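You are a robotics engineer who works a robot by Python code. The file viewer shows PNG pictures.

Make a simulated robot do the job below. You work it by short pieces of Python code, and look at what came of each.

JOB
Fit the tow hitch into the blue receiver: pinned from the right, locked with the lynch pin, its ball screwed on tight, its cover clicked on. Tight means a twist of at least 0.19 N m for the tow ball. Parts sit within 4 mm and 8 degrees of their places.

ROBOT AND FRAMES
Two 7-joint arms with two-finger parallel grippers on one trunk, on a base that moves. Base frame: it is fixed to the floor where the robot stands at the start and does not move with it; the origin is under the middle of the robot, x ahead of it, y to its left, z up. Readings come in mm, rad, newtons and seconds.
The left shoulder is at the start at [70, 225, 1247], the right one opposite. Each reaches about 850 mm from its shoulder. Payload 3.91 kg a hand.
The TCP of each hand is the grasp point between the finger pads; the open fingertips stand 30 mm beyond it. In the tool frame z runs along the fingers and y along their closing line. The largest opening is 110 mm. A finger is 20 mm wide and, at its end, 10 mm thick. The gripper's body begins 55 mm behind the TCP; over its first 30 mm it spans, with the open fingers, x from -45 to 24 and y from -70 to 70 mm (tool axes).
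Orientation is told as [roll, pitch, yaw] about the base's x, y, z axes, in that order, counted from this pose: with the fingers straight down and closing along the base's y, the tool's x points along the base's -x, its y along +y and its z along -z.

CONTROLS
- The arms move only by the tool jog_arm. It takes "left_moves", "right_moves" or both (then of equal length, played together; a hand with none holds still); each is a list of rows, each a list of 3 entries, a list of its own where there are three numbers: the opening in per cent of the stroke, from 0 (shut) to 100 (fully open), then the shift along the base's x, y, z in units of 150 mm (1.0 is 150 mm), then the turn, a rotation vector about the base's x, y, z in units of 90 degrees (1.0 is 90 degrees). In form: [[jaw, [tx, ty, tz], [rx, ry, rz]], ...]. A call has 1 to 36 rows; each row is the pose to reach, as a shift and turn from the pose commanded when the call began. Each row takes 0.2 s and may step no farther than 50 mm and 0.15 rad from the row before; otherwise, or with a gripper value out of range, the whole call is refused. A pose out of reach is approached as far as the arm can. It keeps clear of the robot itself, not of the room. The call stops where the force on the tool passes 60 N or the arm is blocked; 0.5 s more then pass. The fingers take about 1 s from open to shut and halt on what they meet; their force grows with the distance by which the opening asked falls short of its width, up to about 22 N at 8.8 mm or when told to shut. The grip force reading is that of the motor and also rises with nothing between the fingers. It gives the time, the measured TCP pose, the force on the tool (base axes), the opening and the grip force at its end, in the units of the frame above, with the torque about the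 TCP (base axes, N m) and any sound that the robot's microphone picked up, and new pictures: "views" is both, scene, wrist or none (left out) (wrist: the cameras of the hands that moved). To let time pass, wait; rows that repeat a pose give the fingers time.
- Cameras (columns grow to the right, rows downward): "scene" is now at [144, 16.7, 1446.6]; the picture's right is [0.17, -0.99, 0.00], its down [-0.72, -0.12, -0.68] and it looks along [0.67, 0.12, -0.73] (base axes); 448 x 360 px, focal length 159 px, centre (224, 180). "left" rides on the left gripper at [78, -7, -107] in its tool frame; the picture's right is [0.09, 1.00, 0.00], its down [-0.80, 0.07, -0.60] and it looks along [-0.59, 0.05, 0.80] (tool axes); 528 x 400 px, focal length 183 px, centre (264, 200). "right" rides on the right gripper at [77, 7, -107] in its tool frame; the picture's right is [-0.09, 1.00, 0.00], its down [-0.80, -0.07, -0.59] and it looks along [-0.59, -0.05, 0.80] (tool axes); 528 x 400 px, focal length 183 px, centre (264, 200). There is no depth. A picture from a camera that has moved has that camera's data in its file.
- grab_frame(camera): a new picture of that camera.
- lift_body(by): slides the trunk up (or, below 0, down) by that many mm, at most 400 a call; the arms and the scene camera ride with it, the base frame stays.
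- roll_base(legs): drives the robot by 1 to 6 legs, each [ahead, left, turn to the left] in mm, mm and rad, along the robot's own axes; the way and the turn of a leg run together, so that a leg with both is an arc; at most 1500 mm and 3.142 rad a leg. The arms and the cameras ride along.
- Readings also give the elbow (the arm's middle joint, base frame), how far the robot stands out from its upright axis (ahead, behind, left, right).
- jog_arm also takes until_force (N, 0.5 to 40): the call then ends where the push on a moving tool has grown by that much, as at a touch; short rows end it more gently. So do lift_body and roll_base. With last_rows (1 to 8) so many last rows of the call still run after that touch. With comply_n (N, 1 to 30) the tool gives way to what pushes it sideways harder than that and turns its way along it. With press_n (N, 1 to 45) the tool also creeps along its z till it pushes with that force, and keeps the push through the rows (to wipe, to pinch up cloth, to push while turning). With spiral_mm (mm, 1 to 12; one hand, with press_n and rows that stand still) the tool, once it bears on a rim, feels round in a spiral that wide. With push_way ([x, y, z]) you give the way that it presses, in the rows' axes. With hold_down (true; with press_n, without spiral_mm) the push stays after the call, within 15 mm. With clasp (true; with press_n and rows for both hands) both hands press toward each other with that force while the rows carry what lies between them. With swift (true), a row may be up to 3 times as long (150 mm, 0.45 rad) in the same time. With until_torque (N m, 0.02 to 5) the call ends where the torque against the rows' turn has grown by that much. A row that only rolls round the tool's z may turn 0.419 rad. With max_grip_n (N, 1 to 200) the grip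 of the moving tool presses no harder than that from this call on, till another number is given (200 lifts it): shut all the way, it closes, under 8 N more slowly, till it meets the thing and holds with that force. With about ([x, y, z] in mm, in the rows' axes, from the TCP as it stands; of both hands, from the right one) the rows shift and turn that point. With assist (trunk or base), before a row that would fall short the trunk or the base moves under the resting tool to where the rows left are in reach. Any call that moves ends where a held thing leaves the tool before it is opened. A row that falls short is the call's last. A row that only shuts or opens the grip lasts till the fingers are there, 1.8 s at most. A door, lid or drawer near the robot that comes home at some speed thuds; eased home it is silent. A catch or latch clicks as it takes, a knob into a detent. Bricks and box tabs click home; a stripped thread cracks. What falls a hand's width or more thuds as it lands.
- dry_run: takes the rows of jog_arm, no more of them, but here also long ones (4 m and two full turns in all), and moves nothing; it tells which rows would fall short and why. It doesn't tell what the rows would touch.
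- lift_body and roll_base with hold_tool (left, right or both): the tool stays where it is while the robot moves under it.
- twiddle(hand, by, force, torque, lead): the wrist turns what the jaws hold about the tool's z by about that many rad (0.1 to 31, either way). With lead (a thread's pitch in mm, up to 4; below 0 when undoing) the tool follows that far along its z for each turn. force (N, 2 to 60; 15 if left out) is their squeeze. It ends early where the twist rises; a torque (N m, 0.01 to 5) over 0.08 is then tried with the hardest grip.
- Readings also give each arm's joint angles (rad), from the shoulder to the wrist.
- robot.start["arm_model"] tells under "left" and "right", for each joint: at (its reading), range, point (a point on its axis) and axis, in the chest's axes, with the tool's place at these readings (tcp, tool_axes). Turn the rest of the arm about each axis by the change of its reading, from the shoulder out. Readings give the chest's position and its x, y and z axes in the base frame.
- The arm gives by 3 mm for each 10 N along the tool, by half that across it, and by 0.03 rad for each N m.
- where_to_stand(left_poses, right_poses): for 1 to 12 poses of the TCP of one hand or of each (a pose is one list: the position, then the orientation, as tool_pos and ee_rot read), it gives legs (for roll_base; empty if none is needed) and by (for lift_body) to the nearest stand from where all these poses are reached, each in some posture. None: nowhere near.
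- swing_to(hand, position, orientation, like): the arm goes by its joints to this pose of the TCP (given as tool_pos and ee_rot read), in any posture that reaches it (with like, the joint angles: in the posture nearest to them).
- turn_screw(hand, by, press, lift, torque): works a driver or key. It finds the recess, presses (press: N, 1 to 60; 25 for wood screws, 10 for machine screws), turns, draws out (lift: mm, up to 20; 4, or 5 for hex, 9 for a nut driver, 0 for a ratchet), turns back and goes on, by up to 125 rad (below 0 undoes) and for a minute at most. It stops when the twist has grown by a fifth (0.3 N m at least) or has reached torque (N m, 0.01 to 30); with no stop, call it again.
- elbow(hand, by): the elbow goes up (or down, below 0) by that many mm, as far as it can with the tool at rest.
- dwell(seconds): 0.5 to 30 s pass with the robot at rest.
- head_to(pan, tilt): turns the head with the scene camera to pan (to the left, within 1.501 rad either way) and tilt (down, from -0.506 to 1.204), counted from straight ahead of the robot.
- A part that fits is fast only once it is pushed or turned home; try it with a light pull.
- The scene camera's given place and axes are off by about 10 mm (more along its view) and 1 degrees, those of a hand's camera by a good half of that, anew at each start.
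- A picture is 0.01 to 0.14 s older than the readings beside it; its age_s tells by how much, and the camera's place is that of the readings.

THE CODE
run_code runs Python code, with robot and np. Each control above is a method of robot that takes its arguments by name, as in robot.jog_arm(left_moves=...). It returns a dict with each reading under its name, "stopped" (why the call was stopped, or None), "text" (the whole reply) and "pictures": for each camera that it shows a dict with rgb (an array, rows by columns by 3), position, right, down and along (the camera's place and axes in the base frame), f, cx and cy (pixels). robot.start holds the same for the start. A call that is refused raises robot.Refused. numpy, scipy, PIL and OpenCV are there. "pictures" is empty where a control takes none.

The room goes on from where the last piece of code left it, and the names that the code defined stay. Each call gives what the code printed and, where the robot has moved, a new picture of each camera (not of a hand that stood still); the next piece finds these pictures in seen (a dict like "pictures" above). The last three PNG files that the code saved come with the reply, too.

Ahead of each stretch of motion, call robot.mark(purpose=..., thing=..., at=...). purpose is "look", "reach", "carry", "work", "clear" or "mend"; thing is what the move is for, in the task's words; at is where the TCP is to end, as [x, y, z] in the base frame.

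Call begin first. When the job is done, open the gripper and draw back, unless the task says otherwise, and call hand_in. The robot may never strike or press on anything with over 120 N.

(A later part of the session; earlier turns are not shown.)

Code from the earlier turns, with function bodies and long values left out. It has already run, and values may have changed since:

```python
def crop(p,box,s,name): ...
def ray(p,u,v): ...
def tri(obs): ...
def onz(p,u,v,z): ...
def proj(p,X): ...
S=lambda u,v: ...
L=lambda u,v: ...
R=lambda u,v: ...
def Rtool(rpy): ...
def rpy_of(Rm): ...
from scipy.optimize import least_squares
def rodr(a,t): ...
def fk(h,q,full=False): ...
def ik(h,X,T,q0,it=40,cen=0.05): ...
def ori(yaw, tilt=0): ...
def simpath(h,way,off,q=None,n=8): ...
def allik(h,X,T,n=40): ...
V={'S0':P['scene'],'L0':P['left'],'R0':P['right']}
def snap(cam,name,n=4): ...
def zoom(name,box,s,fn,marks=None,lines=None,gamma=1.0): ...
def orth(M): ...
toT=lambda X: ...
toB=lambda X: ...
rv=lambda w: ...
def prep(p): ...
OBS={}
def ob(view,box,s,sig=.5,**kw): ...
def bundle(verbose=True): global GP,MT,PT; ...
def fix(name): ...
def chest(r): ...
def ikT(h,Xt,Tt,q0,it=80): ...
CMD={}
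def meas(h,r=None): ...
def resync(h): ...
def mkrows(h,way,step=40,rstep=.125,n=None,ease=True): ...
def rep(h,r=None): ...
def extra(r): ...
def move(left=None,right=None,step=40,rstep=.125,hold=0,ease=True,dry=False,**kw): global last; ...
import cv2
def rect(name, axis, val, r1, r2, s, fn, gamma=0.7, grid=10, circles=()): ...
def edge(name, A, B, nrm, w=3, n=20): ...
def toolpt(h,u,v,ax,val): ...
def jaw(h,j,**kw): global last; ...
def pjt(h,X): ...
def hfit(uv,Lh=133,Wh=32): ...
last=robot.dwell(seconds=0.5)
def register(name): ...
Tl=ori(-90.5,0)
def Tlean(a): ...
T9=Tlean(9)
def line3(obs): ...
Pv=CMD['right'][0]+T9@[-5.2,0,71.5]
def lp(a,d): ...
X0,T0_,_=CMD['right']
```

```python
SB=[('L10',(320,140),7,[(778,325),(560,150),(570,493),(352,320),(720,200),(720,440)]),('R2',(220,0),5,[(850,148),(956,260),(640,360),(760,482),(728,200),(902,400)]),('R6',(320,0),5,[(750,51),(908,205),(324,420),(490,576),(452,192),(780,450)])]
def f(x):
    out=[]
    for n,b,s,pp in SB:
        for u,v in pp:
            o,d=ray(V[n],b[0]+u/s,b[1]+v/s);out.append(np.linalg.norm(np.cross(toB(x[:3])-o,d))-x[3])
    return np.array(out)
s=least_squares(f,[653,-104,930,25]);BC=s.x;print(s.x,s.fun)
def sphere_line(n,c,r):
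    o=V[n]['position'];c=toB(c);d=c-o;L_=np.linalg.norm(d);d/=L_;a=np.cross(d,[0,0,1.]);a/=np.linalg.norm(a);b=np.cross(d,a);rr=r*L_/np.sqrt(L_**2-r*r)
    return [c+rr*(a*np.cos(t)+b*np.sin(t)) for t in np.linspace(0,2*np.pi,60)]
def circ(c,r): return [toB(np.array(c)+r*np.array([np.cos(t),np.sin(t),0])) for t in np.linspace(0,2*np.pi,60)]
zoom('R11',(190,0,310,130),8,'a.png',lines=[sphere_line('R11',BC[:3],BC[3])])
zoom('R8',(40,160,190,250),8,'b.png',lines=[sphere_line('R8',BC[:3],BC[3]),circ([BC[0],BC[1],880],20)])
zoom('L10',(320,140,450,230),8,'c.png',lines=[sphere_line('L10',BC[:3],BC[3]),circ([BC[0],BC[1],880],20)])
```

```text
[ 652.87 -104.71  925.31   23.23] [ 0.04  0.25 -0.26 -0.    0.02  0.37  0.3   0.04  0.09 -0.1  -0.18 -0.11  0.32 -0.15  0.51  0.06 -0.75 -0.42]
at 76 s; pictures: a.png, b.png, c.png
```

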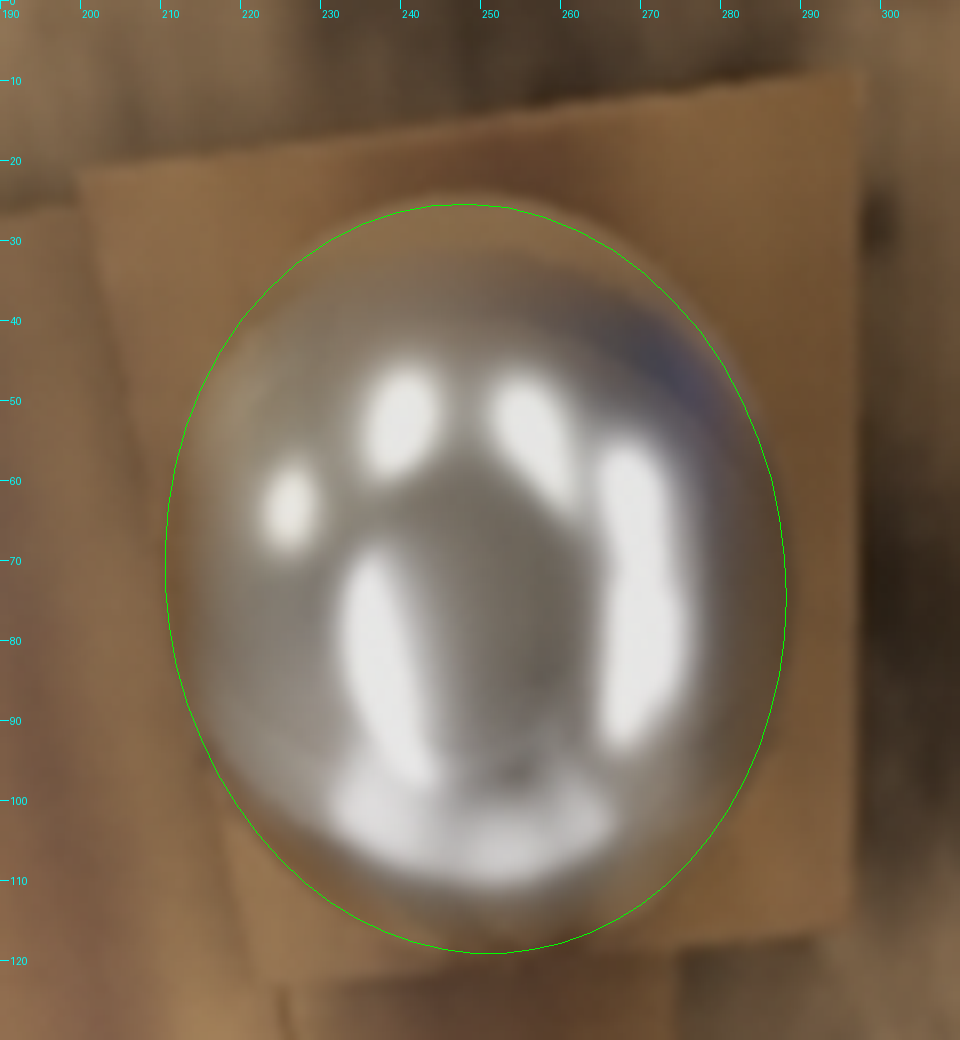

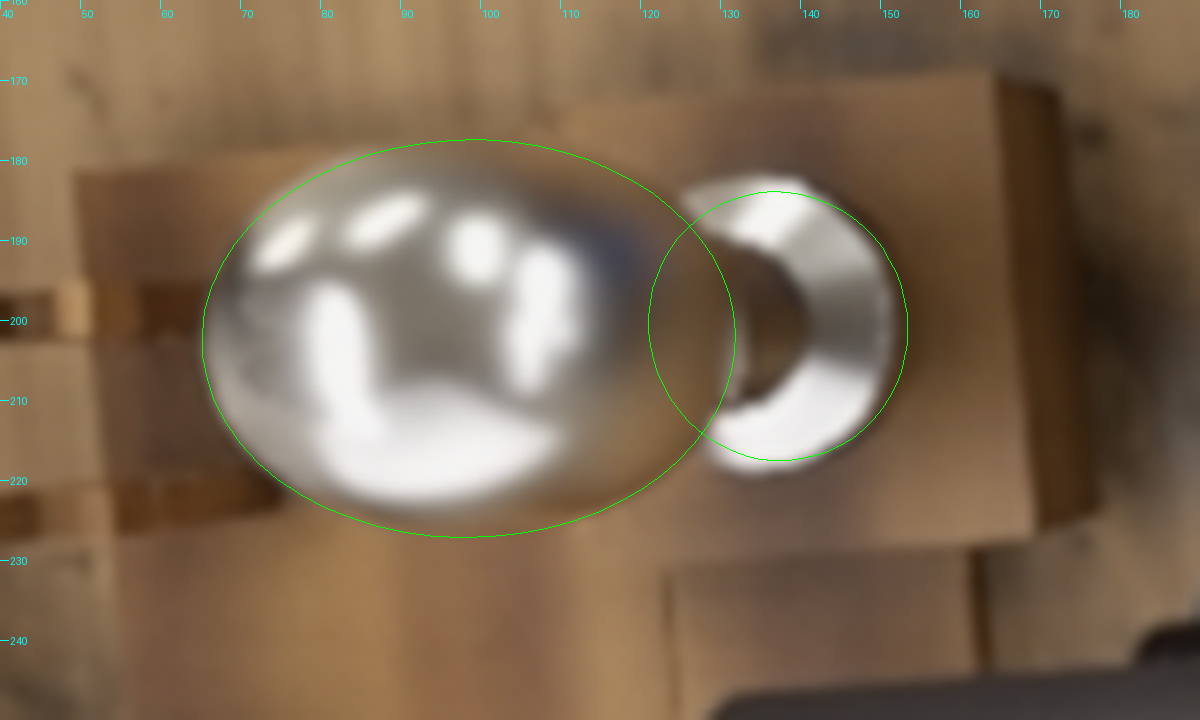

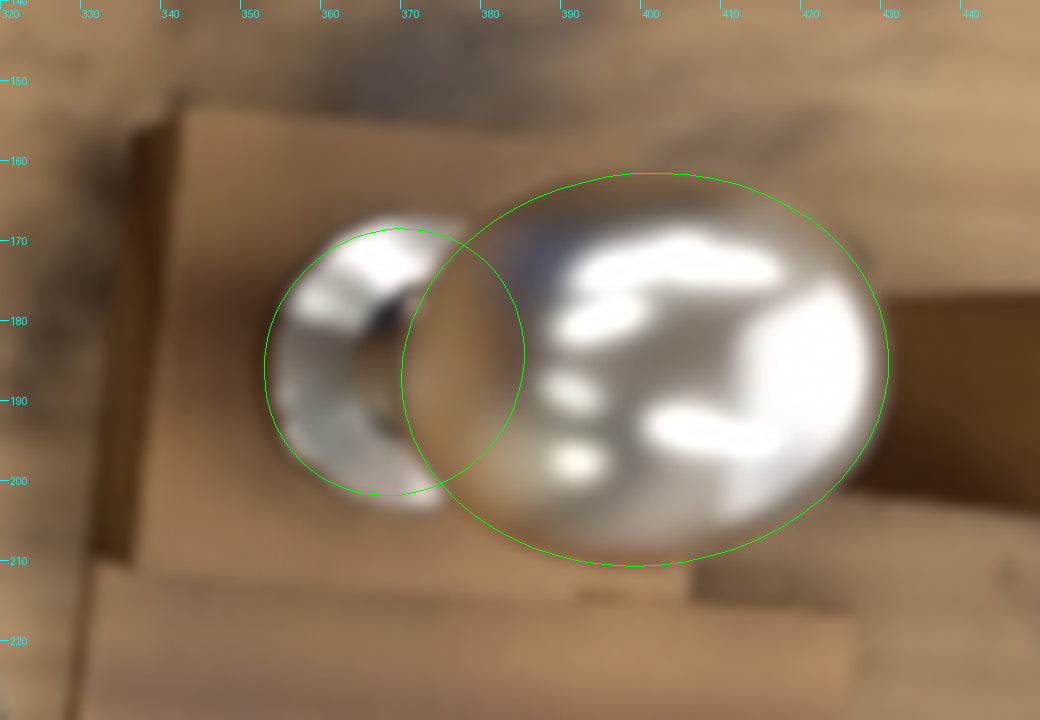

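```python
from scipy.spatial import ConvexHull
from scipy import ndimage as ndi
angs=np.linspace(0,2*np.pi,24,endpoint=False);DD=np.array([np.cos(angs),np.sin(angs)])
def redsup(n,near):
    a=cv2.resize(V[n]['rgb'].astype(np.float32),None,fx=4,fy=4,interpolation=cv2.INTER_CUBIC)
    m=(a[...,1]/(a[...,0]+1)<.52)&(a[...,0]>50);lab,_=ndi.label(m);c=(proj(V[n],toB(near))*4).astype(int)
    yy,xx=np.nonzero(lab==lab[c[1],c[0]]);pp=np.c_[xx+.5,yy+.5]/4
    s=pp@DD;i=s.argmax(0);return s.max(0),(pp[i,1]>1)
CS={n:redsup(n,[692,178,890]) for n in ['L10','L14','L18','L1','R10','S2']}
def covpts(x):
    t=np.linspace(0,2*np.pi,90);ring=lambda r,z:np.c_[x[0]+r*np.cos(t),x[1]+r*np.sin(t),0*t+z]
    return np.vstack([ring(x[2],x[4]),ring(x[2],x[3]-4),ring(x[2]-3,x[3])])
f=lambda x:np.concatenate([((proj(V[n],toB(covpts(x)))@DD).max(0)-s)[ok] for n,(s,ok) in CS.items()])
s=least_squares(f,[692,178,28,903,858],loss='soft_l1',diff_step=1e-4);CV=s.x;print(s.x,np.sqrt((s.fun**2).mean()))
zoom('L10',(70,85,180,175),8,'a.png',lines=[toB(covpts(CV))]);zoom('L18',(220,140,300,220),8,'b.png',lines=[toB(covpts(CV))])
```

```text
[694.14 178.05  28.19 902.41 858.58] 0.42879853732887535
at 76 s; pictures: a.png, b.png
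```

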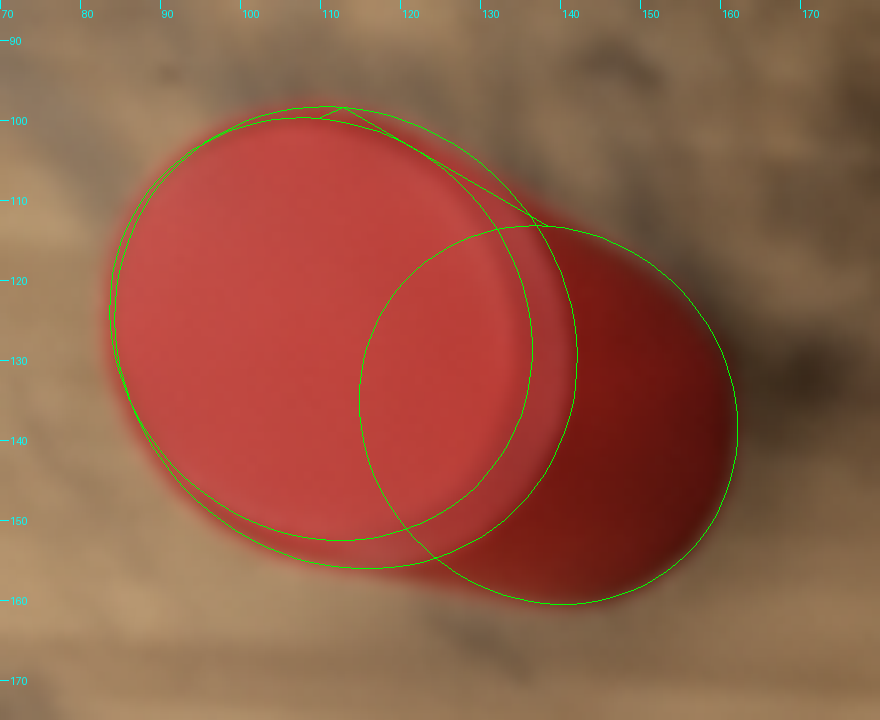

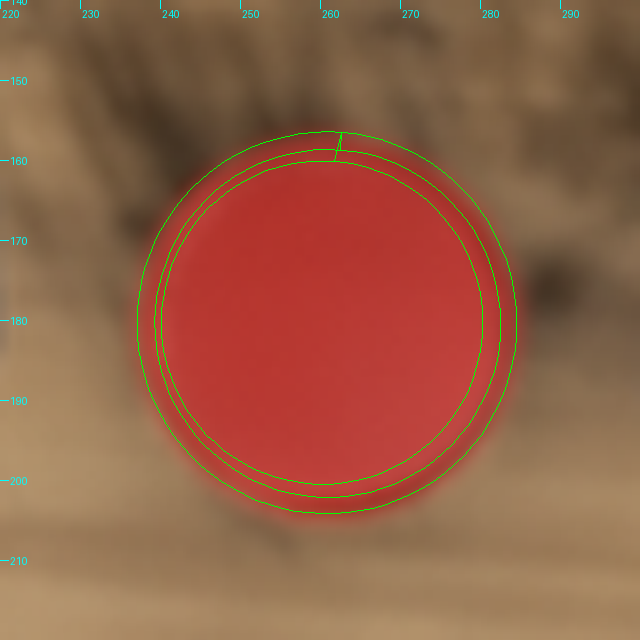

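```python
X0,T0_,_=CMD['right']
robot.mark(purpose="clear",thing="lynch pin",at=toB(X0+[0,0,40]).tolist())
move(right=[(X0+[0,0.5,1.5],T0_,24)],ease=False,hold=3)
CMD['right'][0]+=[1.3,-1,0]
Tb=ori(-42,0);Gb=np.array([653,-104.4,933.5])
robot.mark(purpose="reach",thing="tow ball",at=toB(Gb).tolist())
move(right=[(X0+[0,0,38],Tl,26),([730,-30,1025],ori(-65,0),56),(Gb+[0,0,52],Tb,56),(Gb,Tb,56)],step=32,rstep=.13)
snap('right','R18');fix('R18');snap('left','L24');fix('L24');snap('scene','S10');fix('S10')
zoom('R18',(180,120,340,250),7,'a.png',lines=[sphere_line('R18',BC[:3],BC[3])]);zoom('L24',(360,0,528,130),7,'b.png',gamma=.8)
rect('L24','v',-39.5,(835,775),(965,920),14,'c.png',grid=5);print(toT(V['R18']['X']))
```

```text
right t 76.8 pos [804.   59.5 978.4] cmd [802.8  61.8 978.8] dR [-0.001, 0.004, 0.001] F [ 0.3 -1.   0. ] M [ 0.05 -0.    0.03] gap 26.9 grip 0.0 q [ 1.8  -0.24 -2.28  0.74 -1.18  0.71 -2.08]
stopped: None
   > left_mean force: [-0.02, -0.04, 0.3]
   > right_mean force: [-0.03, 0.03, 0.9]
   > right joints allow a turn about the tool's z of: [5.411, -1.222]
right t 80.3 pos [ 653.6 -102.7  933.5] cmd [ 653.  -104.4  933.5] dR [-0.0, 0.004, 0.001] F [0.3 0.9 0. ] M [0.01 0.02 0.02] gap 59.9 grip 0.1 q [ 2.    0.5  -2.28  1.88 -1.    0.21 -2.67]
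stopped: None
   > right joints allow a turn about the tool's z of: [5.76, -0.349]
[ 653.76 -102.87  933.51]
at 80 s; pictures: scene, right, a.png, b.png, c.png
```

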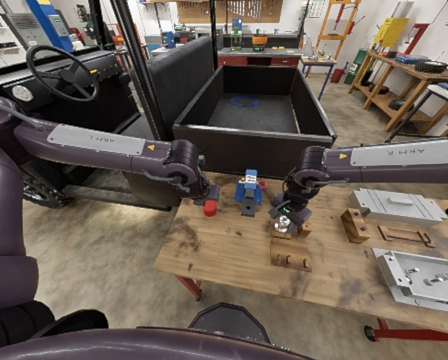

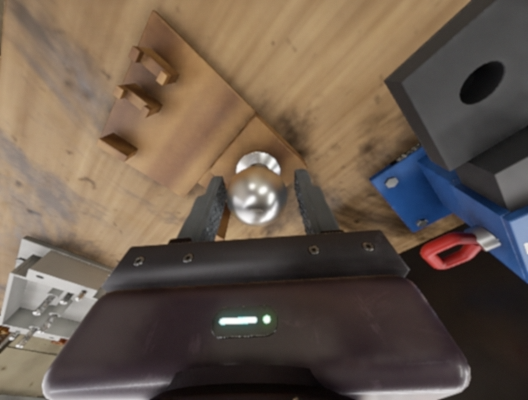

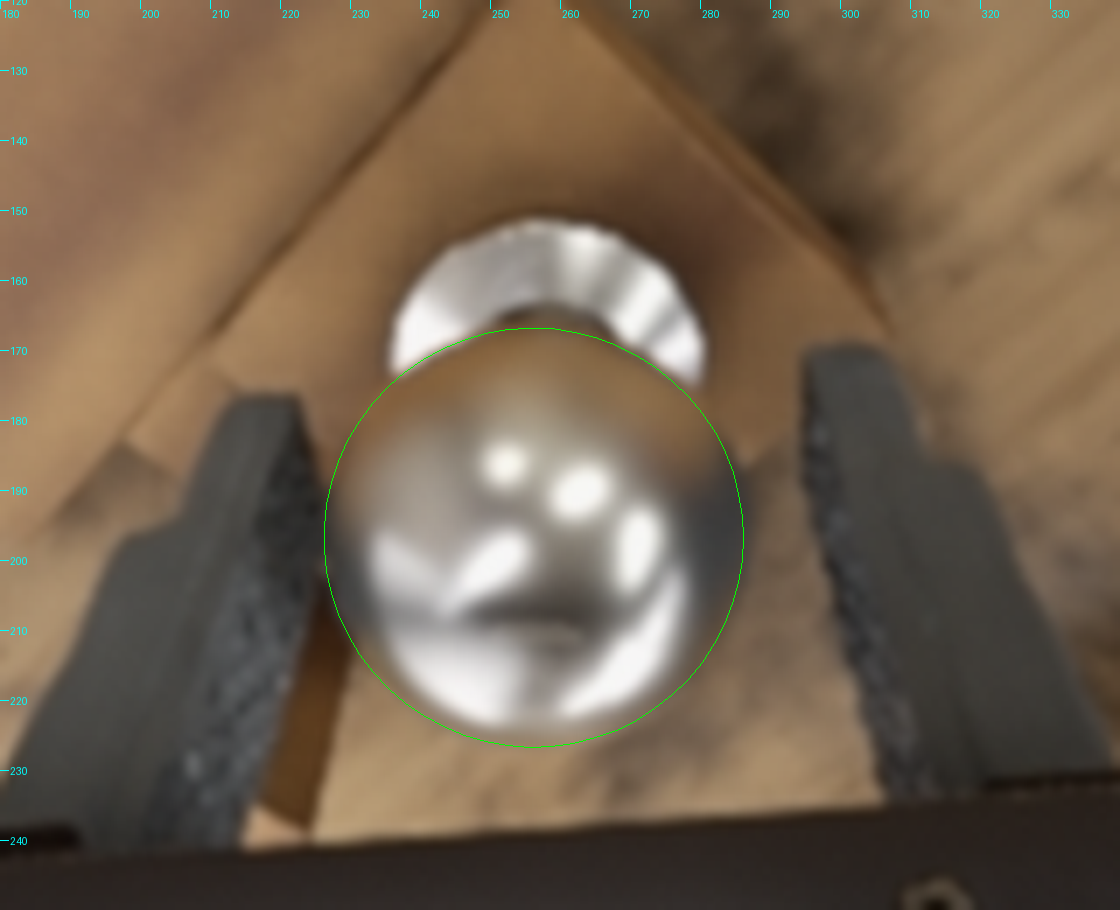

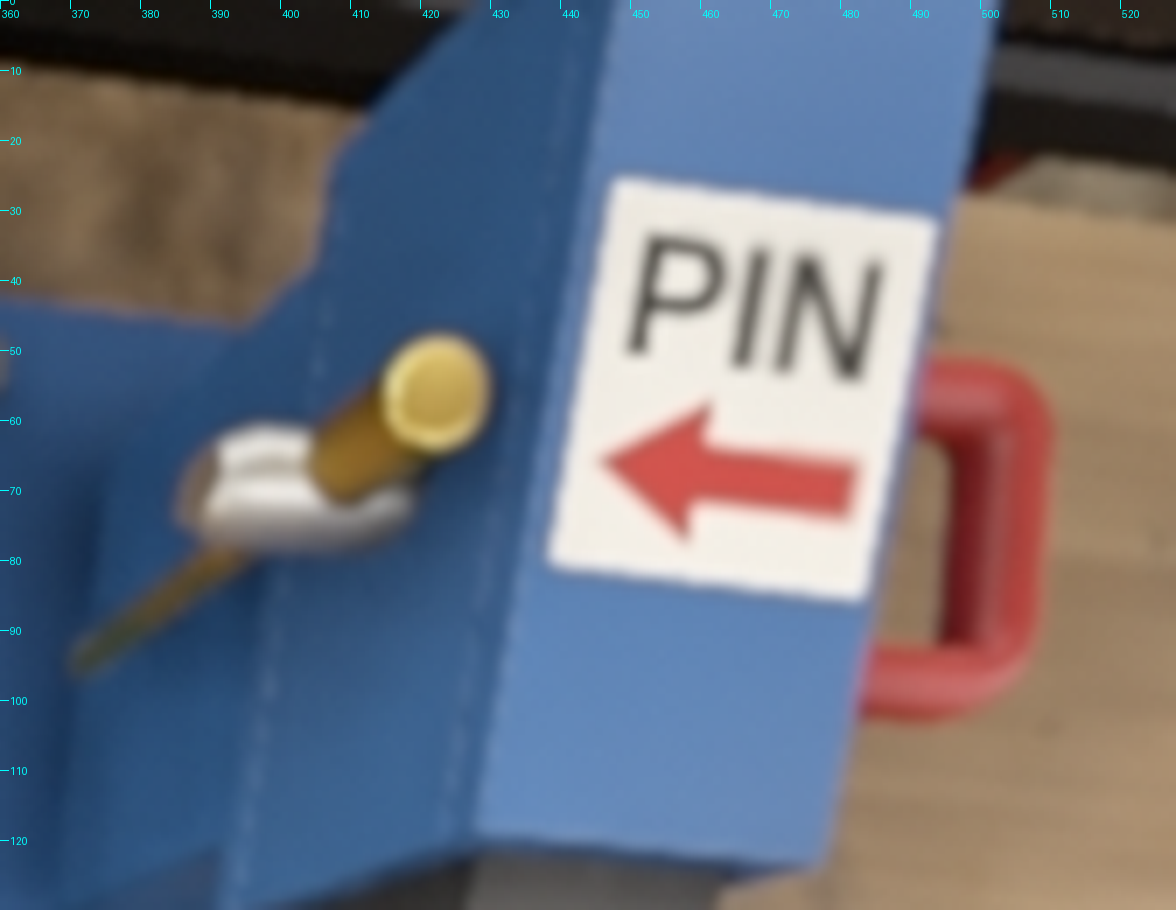

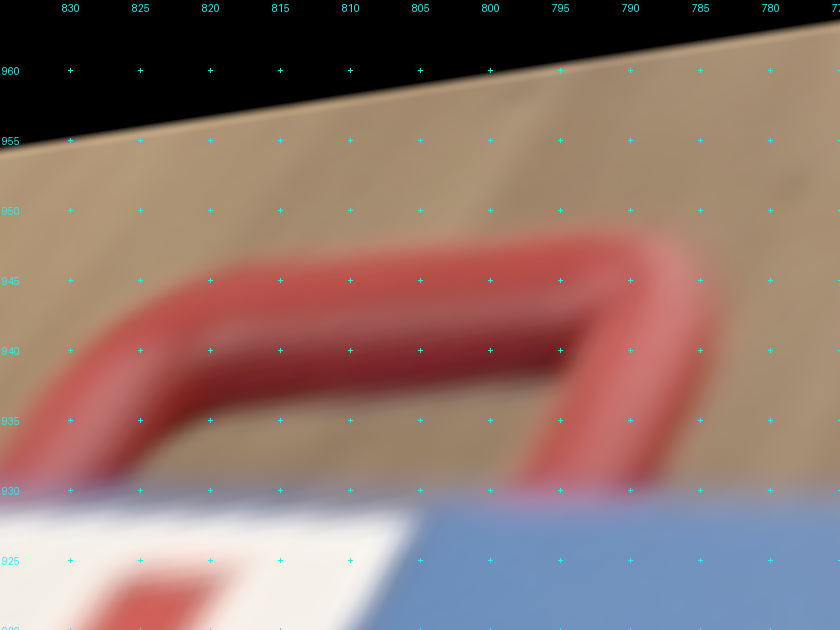

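```python
ob('L24',(360,0),7,.35,lab_bl=(613,175),lab_br=(941,218),lab_fl=(548,566),lab_fr=(868,602),r_tfl=(476,832),r_tfr=(824,863));register('L24')
print('lynch top',toT(onz(V['L24'],360+437/7,392/7,962.8)),'tip',toT(onz(V['L24'],360+75/7,672/7,894.5)))
Tc=ori(175,0);Gc=np.array([694.1,178.1,895.])
CMD['left'][0]=np.array([683.6,179.0,985.1])
robot.mark(purpose="reach",thing="ball cover",at=toB(Gc).tolist())
way=[(Gc+[0,0,48],ori(177,10),66),(Gc,Tc,66)]
move(left=way,dry=True)
move(left=way,step=25)
snap('left','L25');fix('L25');print(toT(V['L25']['X']))
zoom('L25',(190,130,340,240),8,'a.png',lines=[toB(covpts(CV))])
rect('R18','z',941.9,(60,-10),(730,645),11,'b.png',grid=5)
```

```text
L24 reg [ 0.46  0.04  0.45 -0.17  0.84  0.74] rms 0.66 [683.46 179.49 985.34]
lynch top [803.26  57.35 962.8 ] tip [802.1   56.64 894.5 ]
6 rows every row is in reach
left t 82.7 pos [694.7 177.3 893.3] cmd [694.1 178.1 895. ] dR [0.001, 0.003, -0.001] F [ 0.3 -0.5  0.6] M [-0.05 -0.02  0.  ] gap 71.3 grip 0.0 q [ 1.72  0.5  -2.06  1.62 -1.14  0.1  -0.55]
stopped: None
   > left joints allow a turn about the tool's z of: [2.618, -3.665]
[694.98 177.01 894.42]
at 83 s; pictures: scene, left, a.png, b.png
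```

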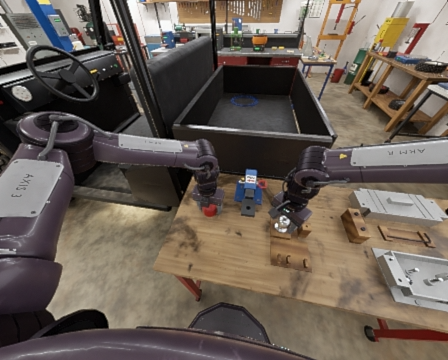

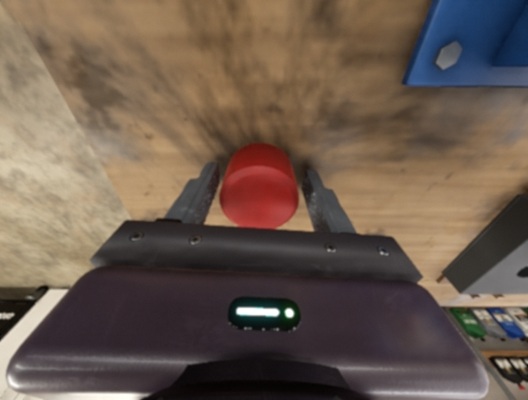

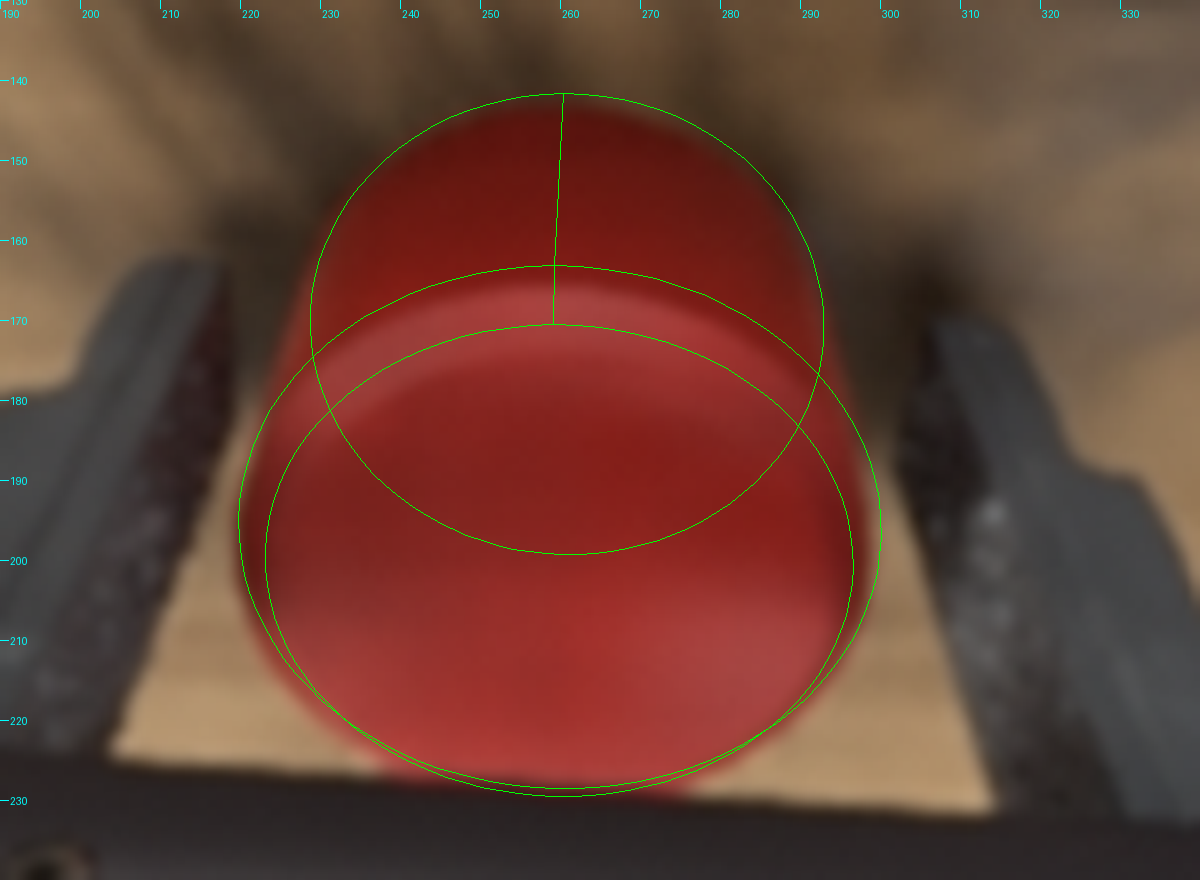

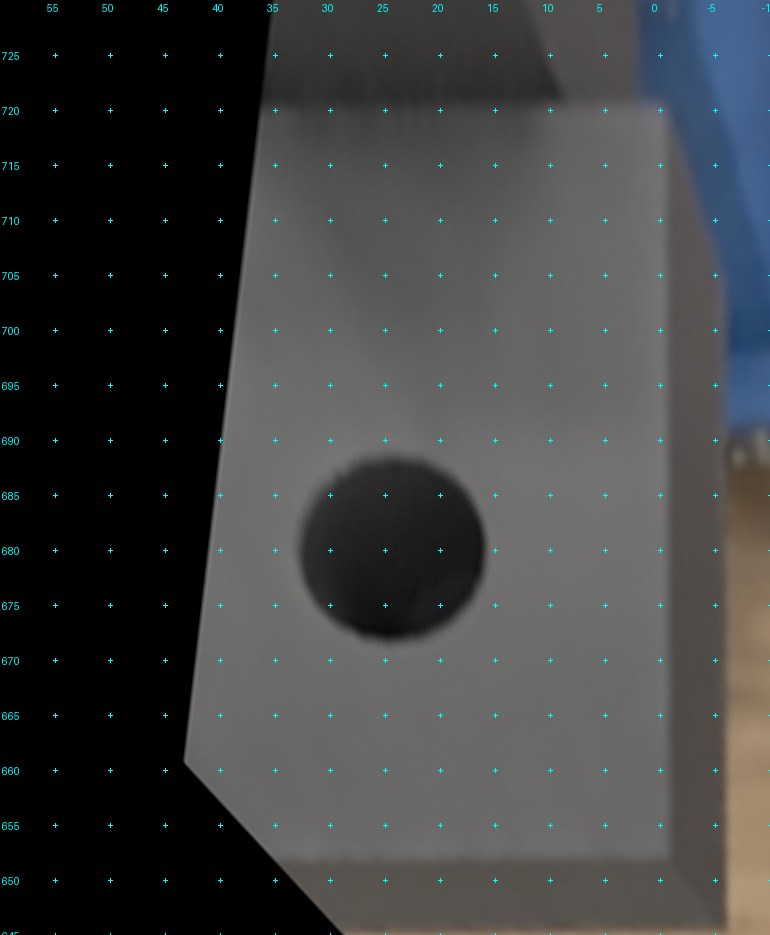

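```python
X0=CMD['left'][0]+[-2.1,1.6,0]
move(left=[(X0,Tc,0)],ease=False,hold=4)
assert 50<last['left_finger_gap']<60
snap('left','L26');fix('L26')
Wl=np.array([684,250,1055.])
robot.mark(purpose="carry",thing="ball cover",at=toB(Wl).tolist())
move(left=[(X0+[0,6,45],Tc,0),(Wl,Tc,0)],step=40)
X0=CMD['right'][0]+[-0.6,-1.5,0]
robot.mark(purpose="reach",thing="tow ball",at=toB(X0).tolist())
move(right=[(X0,Tb,0)],ease=False,hold=4)
assert 41<last['right_finger_gap']<50
snap('right','R19');fix('R19')
Tb2=ori(-32,0);Pb=np.array([679.5,23.3,1024.])
robot.mark(purpose="carry",thing="tow ball",at=toB([680,24.4,1005]).tolist())
move(right=[(X0+[0,0,35],Tb,0),([660,-75,1024],ori(-39,0),0),(Pb,Tb2,0)],step=26)
snap('right','R20');fix('R20');snap('left','L27');fix('L27')
zoom('R20',(180,110,340,240),7,'a.png',gamma=.7);zoom('L27',(370,60,528,260),6,'b.png',gamma=.7)
```

```text
left t 84.0 pos [692.2 179.2 893.8] cmd [692.  179.7 895. ] dR [-0.001, 0.003, -0.001] F [-0.4  1.3  2.6] M [-0.04  0.01  0.  ] gap 55.9 grip 21.5 q [ 1.73  0.5  -2.08  1.63 -1.13  0.11 -0.55]
stopped: None
   > left_mean force: [-0.26, 0.25, 1.71]
   > right_mean force: [-0.02, -0.06, 0.05]
   > left joints allow a turn about the tool's z of: [2.618, -3.665]
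left t 86.3 pos [ 683.1  249.4 1054.1] cmd [ 684.  250. 1055.] dR [-0.001, 0.003, -0.001] F [-0.4  0.3 -0.2] M [0.02 0.   0.02] gap 55.9 grip 22.3 q [ 2.18  0.71 -2.14  1.81 -1.31  0.4  -0.64]
stopped: None
   > left joints allow a turn about the tool's z of: [2.443, -3.665]
right t 87.6 pos [ 653.4 -106.3  932.5] cmd [ 652.4 -105.9  933.5] dR [-0.003, 0.004, 0.001] F [ 0.4 -0.2  0. ] M [-0.05  0.12  0.01] gap 46.9 grip 22.1 q [ 2.    0.51 -2.28  1.89 -1.    0.21 -2.67]
stopped: None
   > left_mean force: [-0.13, -0.02, -0.11]
   > right_mean force: [0.12, -0.03, 0.05]
   > right joints allow a turn about the tool's z of: [5.76, -0.349]
right t 90.3 pos [ 681.2   23.3 1022.9] cmd [ 679.5   23.3 1024. ] dR [-0.001, 0.004, -0.005] F [ 0.  -0.8 -5.6] M [-0.   -0.01 -0.03] gap 46.9 grip 22.3 q [ 2.1   0.16 -2.1   1.64 -1.1   0.49 -2.69]
stopped: None
   > right joints allow a turn about the tool's z of: [5.76, -0.524]
at 90 s; pictures: scene, right, left, a.png, b.png
```

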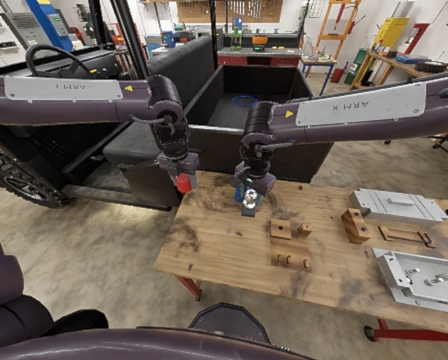

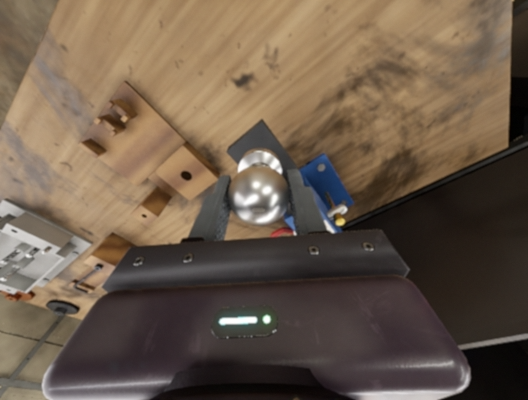

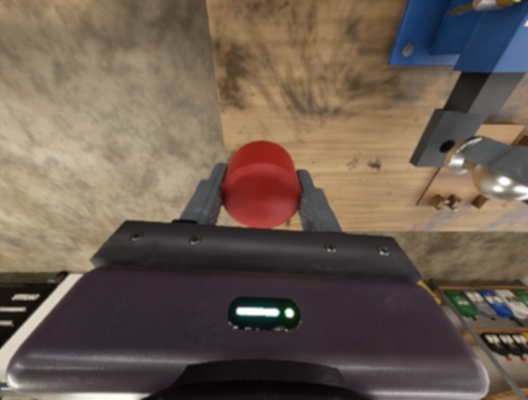

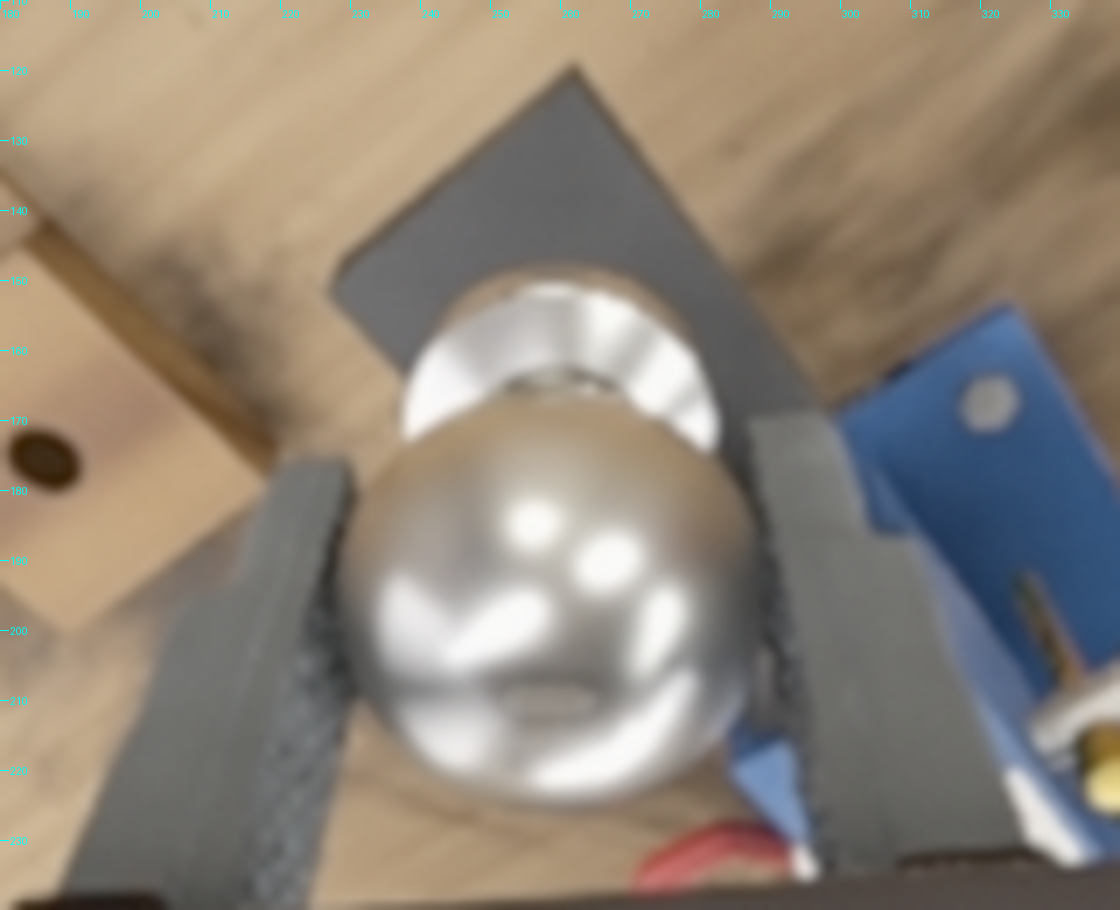

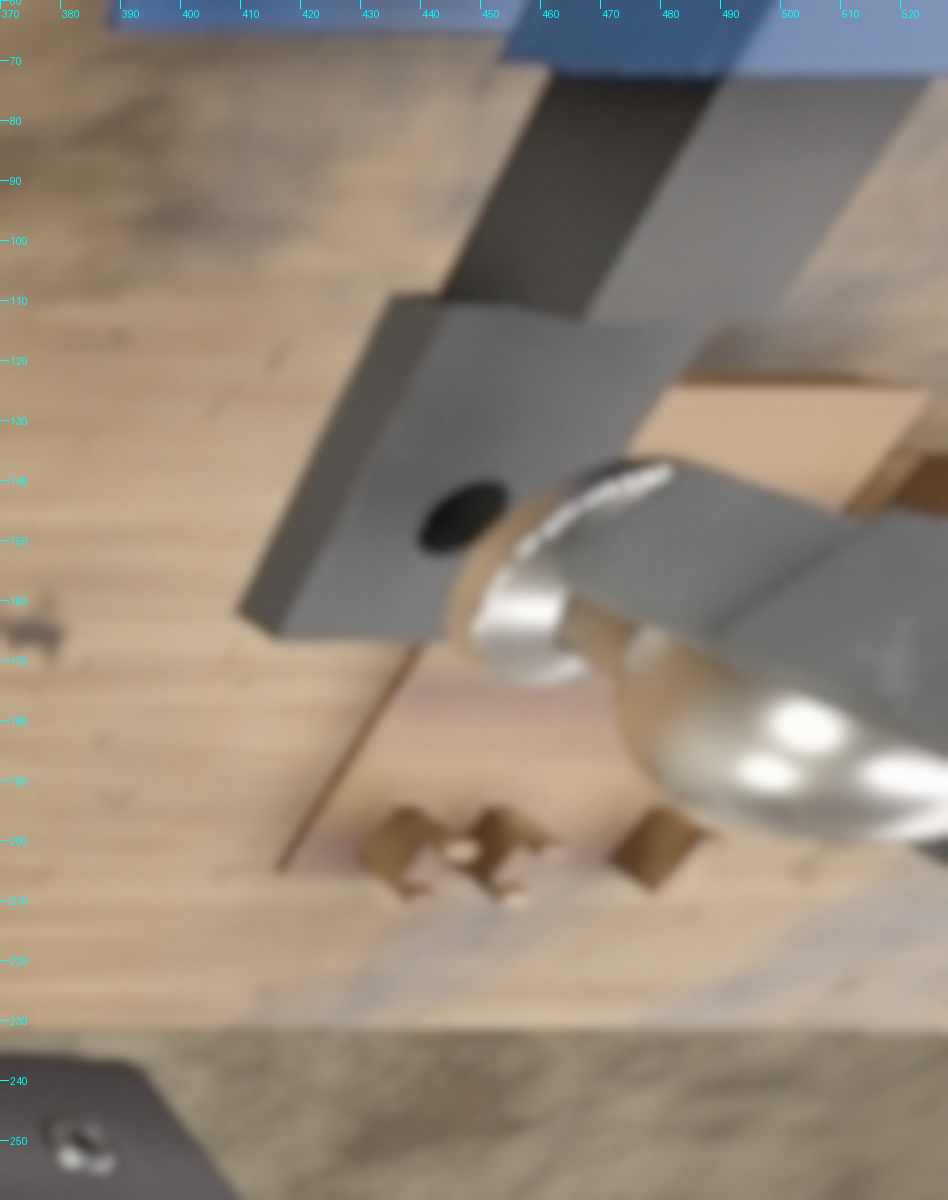

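```python
ob('R20',(180,110),7,.35,s_nl=(990,403),b_nl=(1012,305),blk_nl=(272,476))
ob('L27',(370,60),6,.35,h2=(463,517),r_tfl=(722,76),b_nl=(108,30),blk_fr=(933,388))
register('R20');register('L27')
a=toT(onz(V['R20'],180+573/7,110+67/7,941.3));b=toT(onz(V['R20'],180+328/7,110+291/7,941.3));print('plate end',a,b,(a+b)/2)
FL=[('R20',(180,110),7,[(403,420),(430,352),(490,300),(555,283),(630,298),(690,355),(719,430)]),('L27',(370,60),6,[(470,630),(492,572),(545,514),(610,474),(655,463),(500,672),(540,687)])]
def f(x):
    return np.array([np.linalg.norm(toT(onz(V[n],b[0]+u/s,b[1]+v/s,x[2]))[:2]-x[:2])-x[3] for n,b,s,pp in FL for u,v in pp])
s=least_squares(f,[680,24,975,21]);print('flange',s.x,s.fun)
SB=[('R20',(180,110),7,[(339,590),(550,806),(550,392),(760,600),(400,745),(700,745)]),('L27',(370,60),6,[(614,700),(680,792),(800,832),(900,843)])]
def f(x):
    out=[]
    for n,b,s,pp in SB:
        for u,v in pp:
            o,d=ray(V[n],b[0]+u/s,b[1]+v/s);out.append(np.linalg.norm(np.cross(toB(x[:3])-o,d))-23.4)
    return np.array(out)
s=least_squares(f,[680,24,1015]);print('ball',s.x,s.fun)
snap('scene','S11');fix('S11');zoom('S11',(225,175,275,225),14,'c.png',gamma=.8)
```

```text
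R20 reg [-30.74  -4.26  20.06  15.38  10.66 -59.02] rms 29.96 [ 649.53   26.49 1043.16]
L27 reg [ 0.5  -0.45 -0.03  2.78 -2.11 -0.99] rms 1.89 [ 684.89  249.92 1055.07]
plate end [623.6   52.71 941.3 ] [622.9   -2.46 941.3 ] [623.25  25.12 941.3 ]
flange [667.4   11.09 958.46  25.39] [  2.19   4.05   6.03   6.89   6.51   3.97   2.28 -10.89  -7.33  -2.27   1.66   2.96 -10.7   -5.34]
ball [ 668.78    9.43 1003.84] [ 7.59  1.65 10.14  5.97  3.97  2.9  -1.82 -4.9  -3.72 -0.15]
at 90 s; pictures: c.png
```

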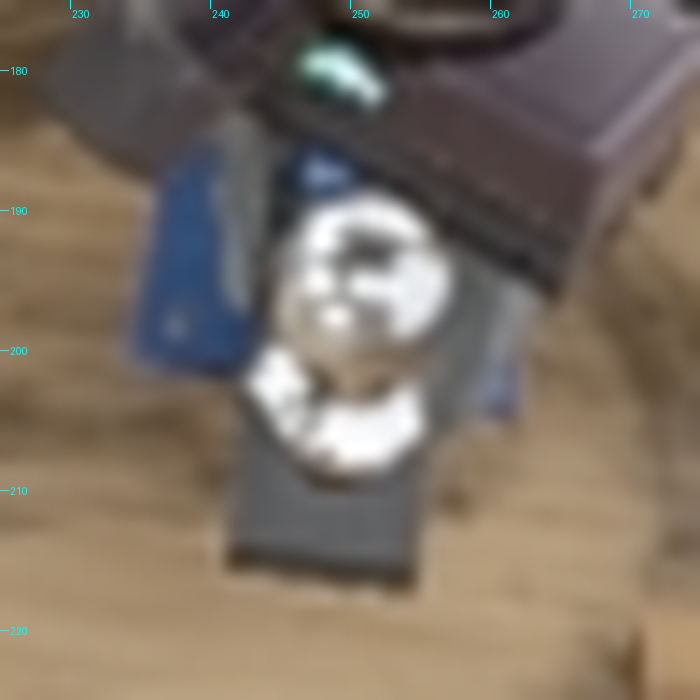

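```python
OBS.pop(('R20','blk_nl'));OBS.pop(('L27','b_nl'))
register('R20');register('L27')
a=toT(onz(V['R20'],180+573/7,110+67/7,941.3));b=toT(onz(V['R20'],180+328/7,110+291/7,941.3));print('plate end',a,b,(a+b)/2)
print('hole L',toT(onz(V['L27'],370+463/6,60+517/6,941.9)))
s=least_squares(f,[680,24,1015]);print('ball',s.x,s.fun)
def f2(x):
    return np.array([np.linalg.norm(toT(onz(V[n],b[0]+u/s,b[1]+v/s,x[2]))[:2]-x[:2])-x[3] for n,b,s,pp in FL for u,v in pp])
s=least_squares(f2,[680,24,975,21]);print('flange',s.x,s.fun)
rect('R20','z',941.6,(60,-10),(730,640),9,'a.png',grid=5);rect('R20','z',s.x[2],(60,-10),(730,640),9,'b.png',grid=5,circles=[(s.x[1],s.x[0],s.x[3])])
```

```text
R20 reg [-0.14  0.38 -0.01  0.42  0.16  0.11] rms 0.6 [ 680.36   23.75 1023.1 ]
L27 reg [ 0.48  0.07  0.33  3.1  -2.61 -0.93] rms 1.97 [ 684.99  250.44 1055.42]
plate end [650.11  49.66 941.3 ] [652.57  -0.42 941.3 ] [651.34  24.62 941.3 ]
hole L [679.78  23.13 941.9 ]
ball [ 680.09   23.61 1014.73] [-0.2  -0.64 -0.38 -0.04 -0.45 -0.25 -0.   -0.64 -0.48  1.23]
flange [680.75  23.95 975.03  21.57] [ 0.04 -0.46 -0.11  0.23  0.21 -0.68  0.05  0.05  0.06  0.43  0.45 -0.52 -0.7   0.97]
at 90 s; pictures: a.png, b.png
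```

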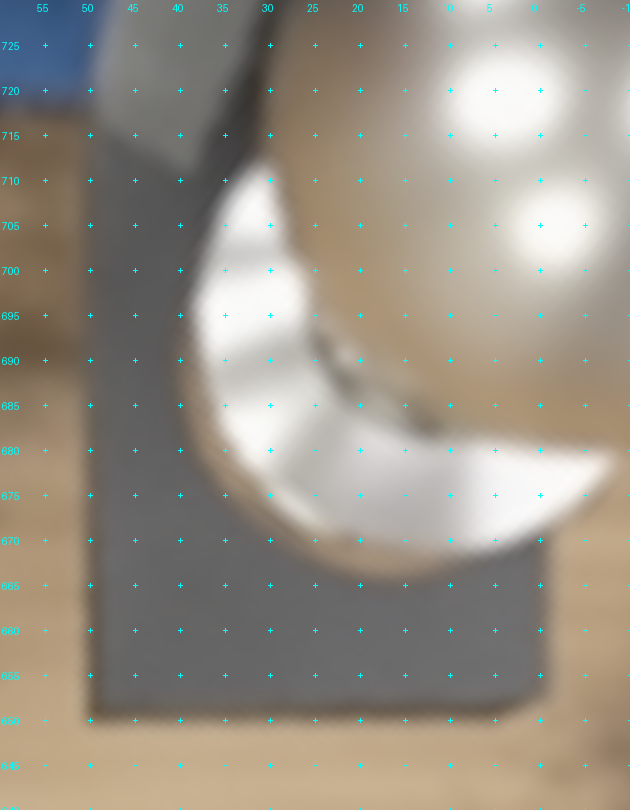

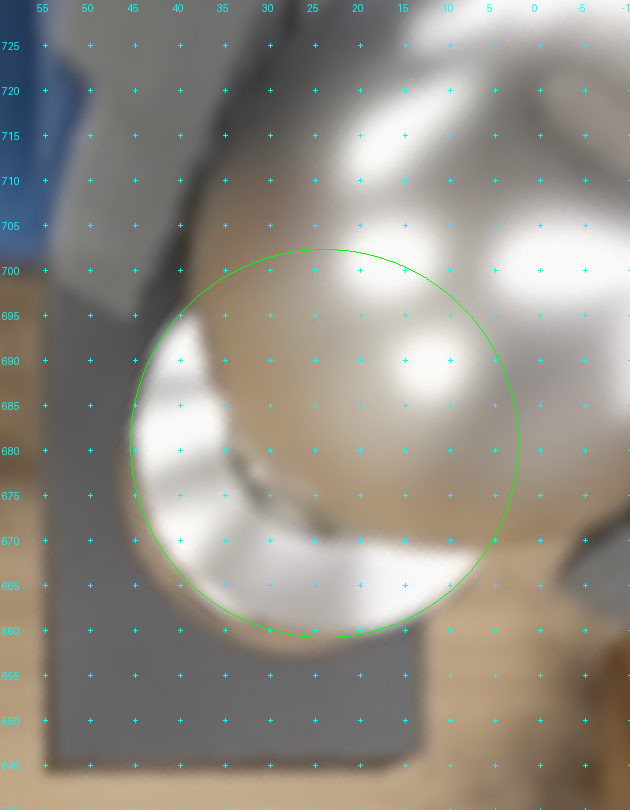

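```python
X0=CMD['right'][0]+[0,0.2,0]
move(right=[(X0+[0,0,-27],Tb2,0)],step=2.2,until_force=6)
snap('right','R21');fix('R21');snap('left','L28');fix('L28')
zoom('R21',(180,110,340,240),7,'a.png',gamma=.7);zoom('L28',(390,90,528,220),8,'b.png',gamma=.7)
```

```text
right t 93.3 pos [ 680.6   21.9 1004.3] cmd [679.5  23.5 997. ] dR [0.001, 0.003, -0.005] F [ 0.2 -0.3 -3.4] M [ 0.03  0.01 -0.01] gap 46.9 grip 21.5 q [ 2.06  0.15 -2.12  1.64 -1.08  0.45 -2.68]
stopped: stopped in row 13 (right hand): the force on the tool changed by as much as was asked; the commanded pose now lies on the row's line, as far along as the tool got
   > right joints allow a turn about the tool's z of: [5.76, -0.524]
   > stopped in row 13 (right hand): the force on the tool changed by as much as was asked; the commanded pose now lies on the row's line, as far along as the tool got
at 93 s; pictures: scene, right, a.png, b.png
```

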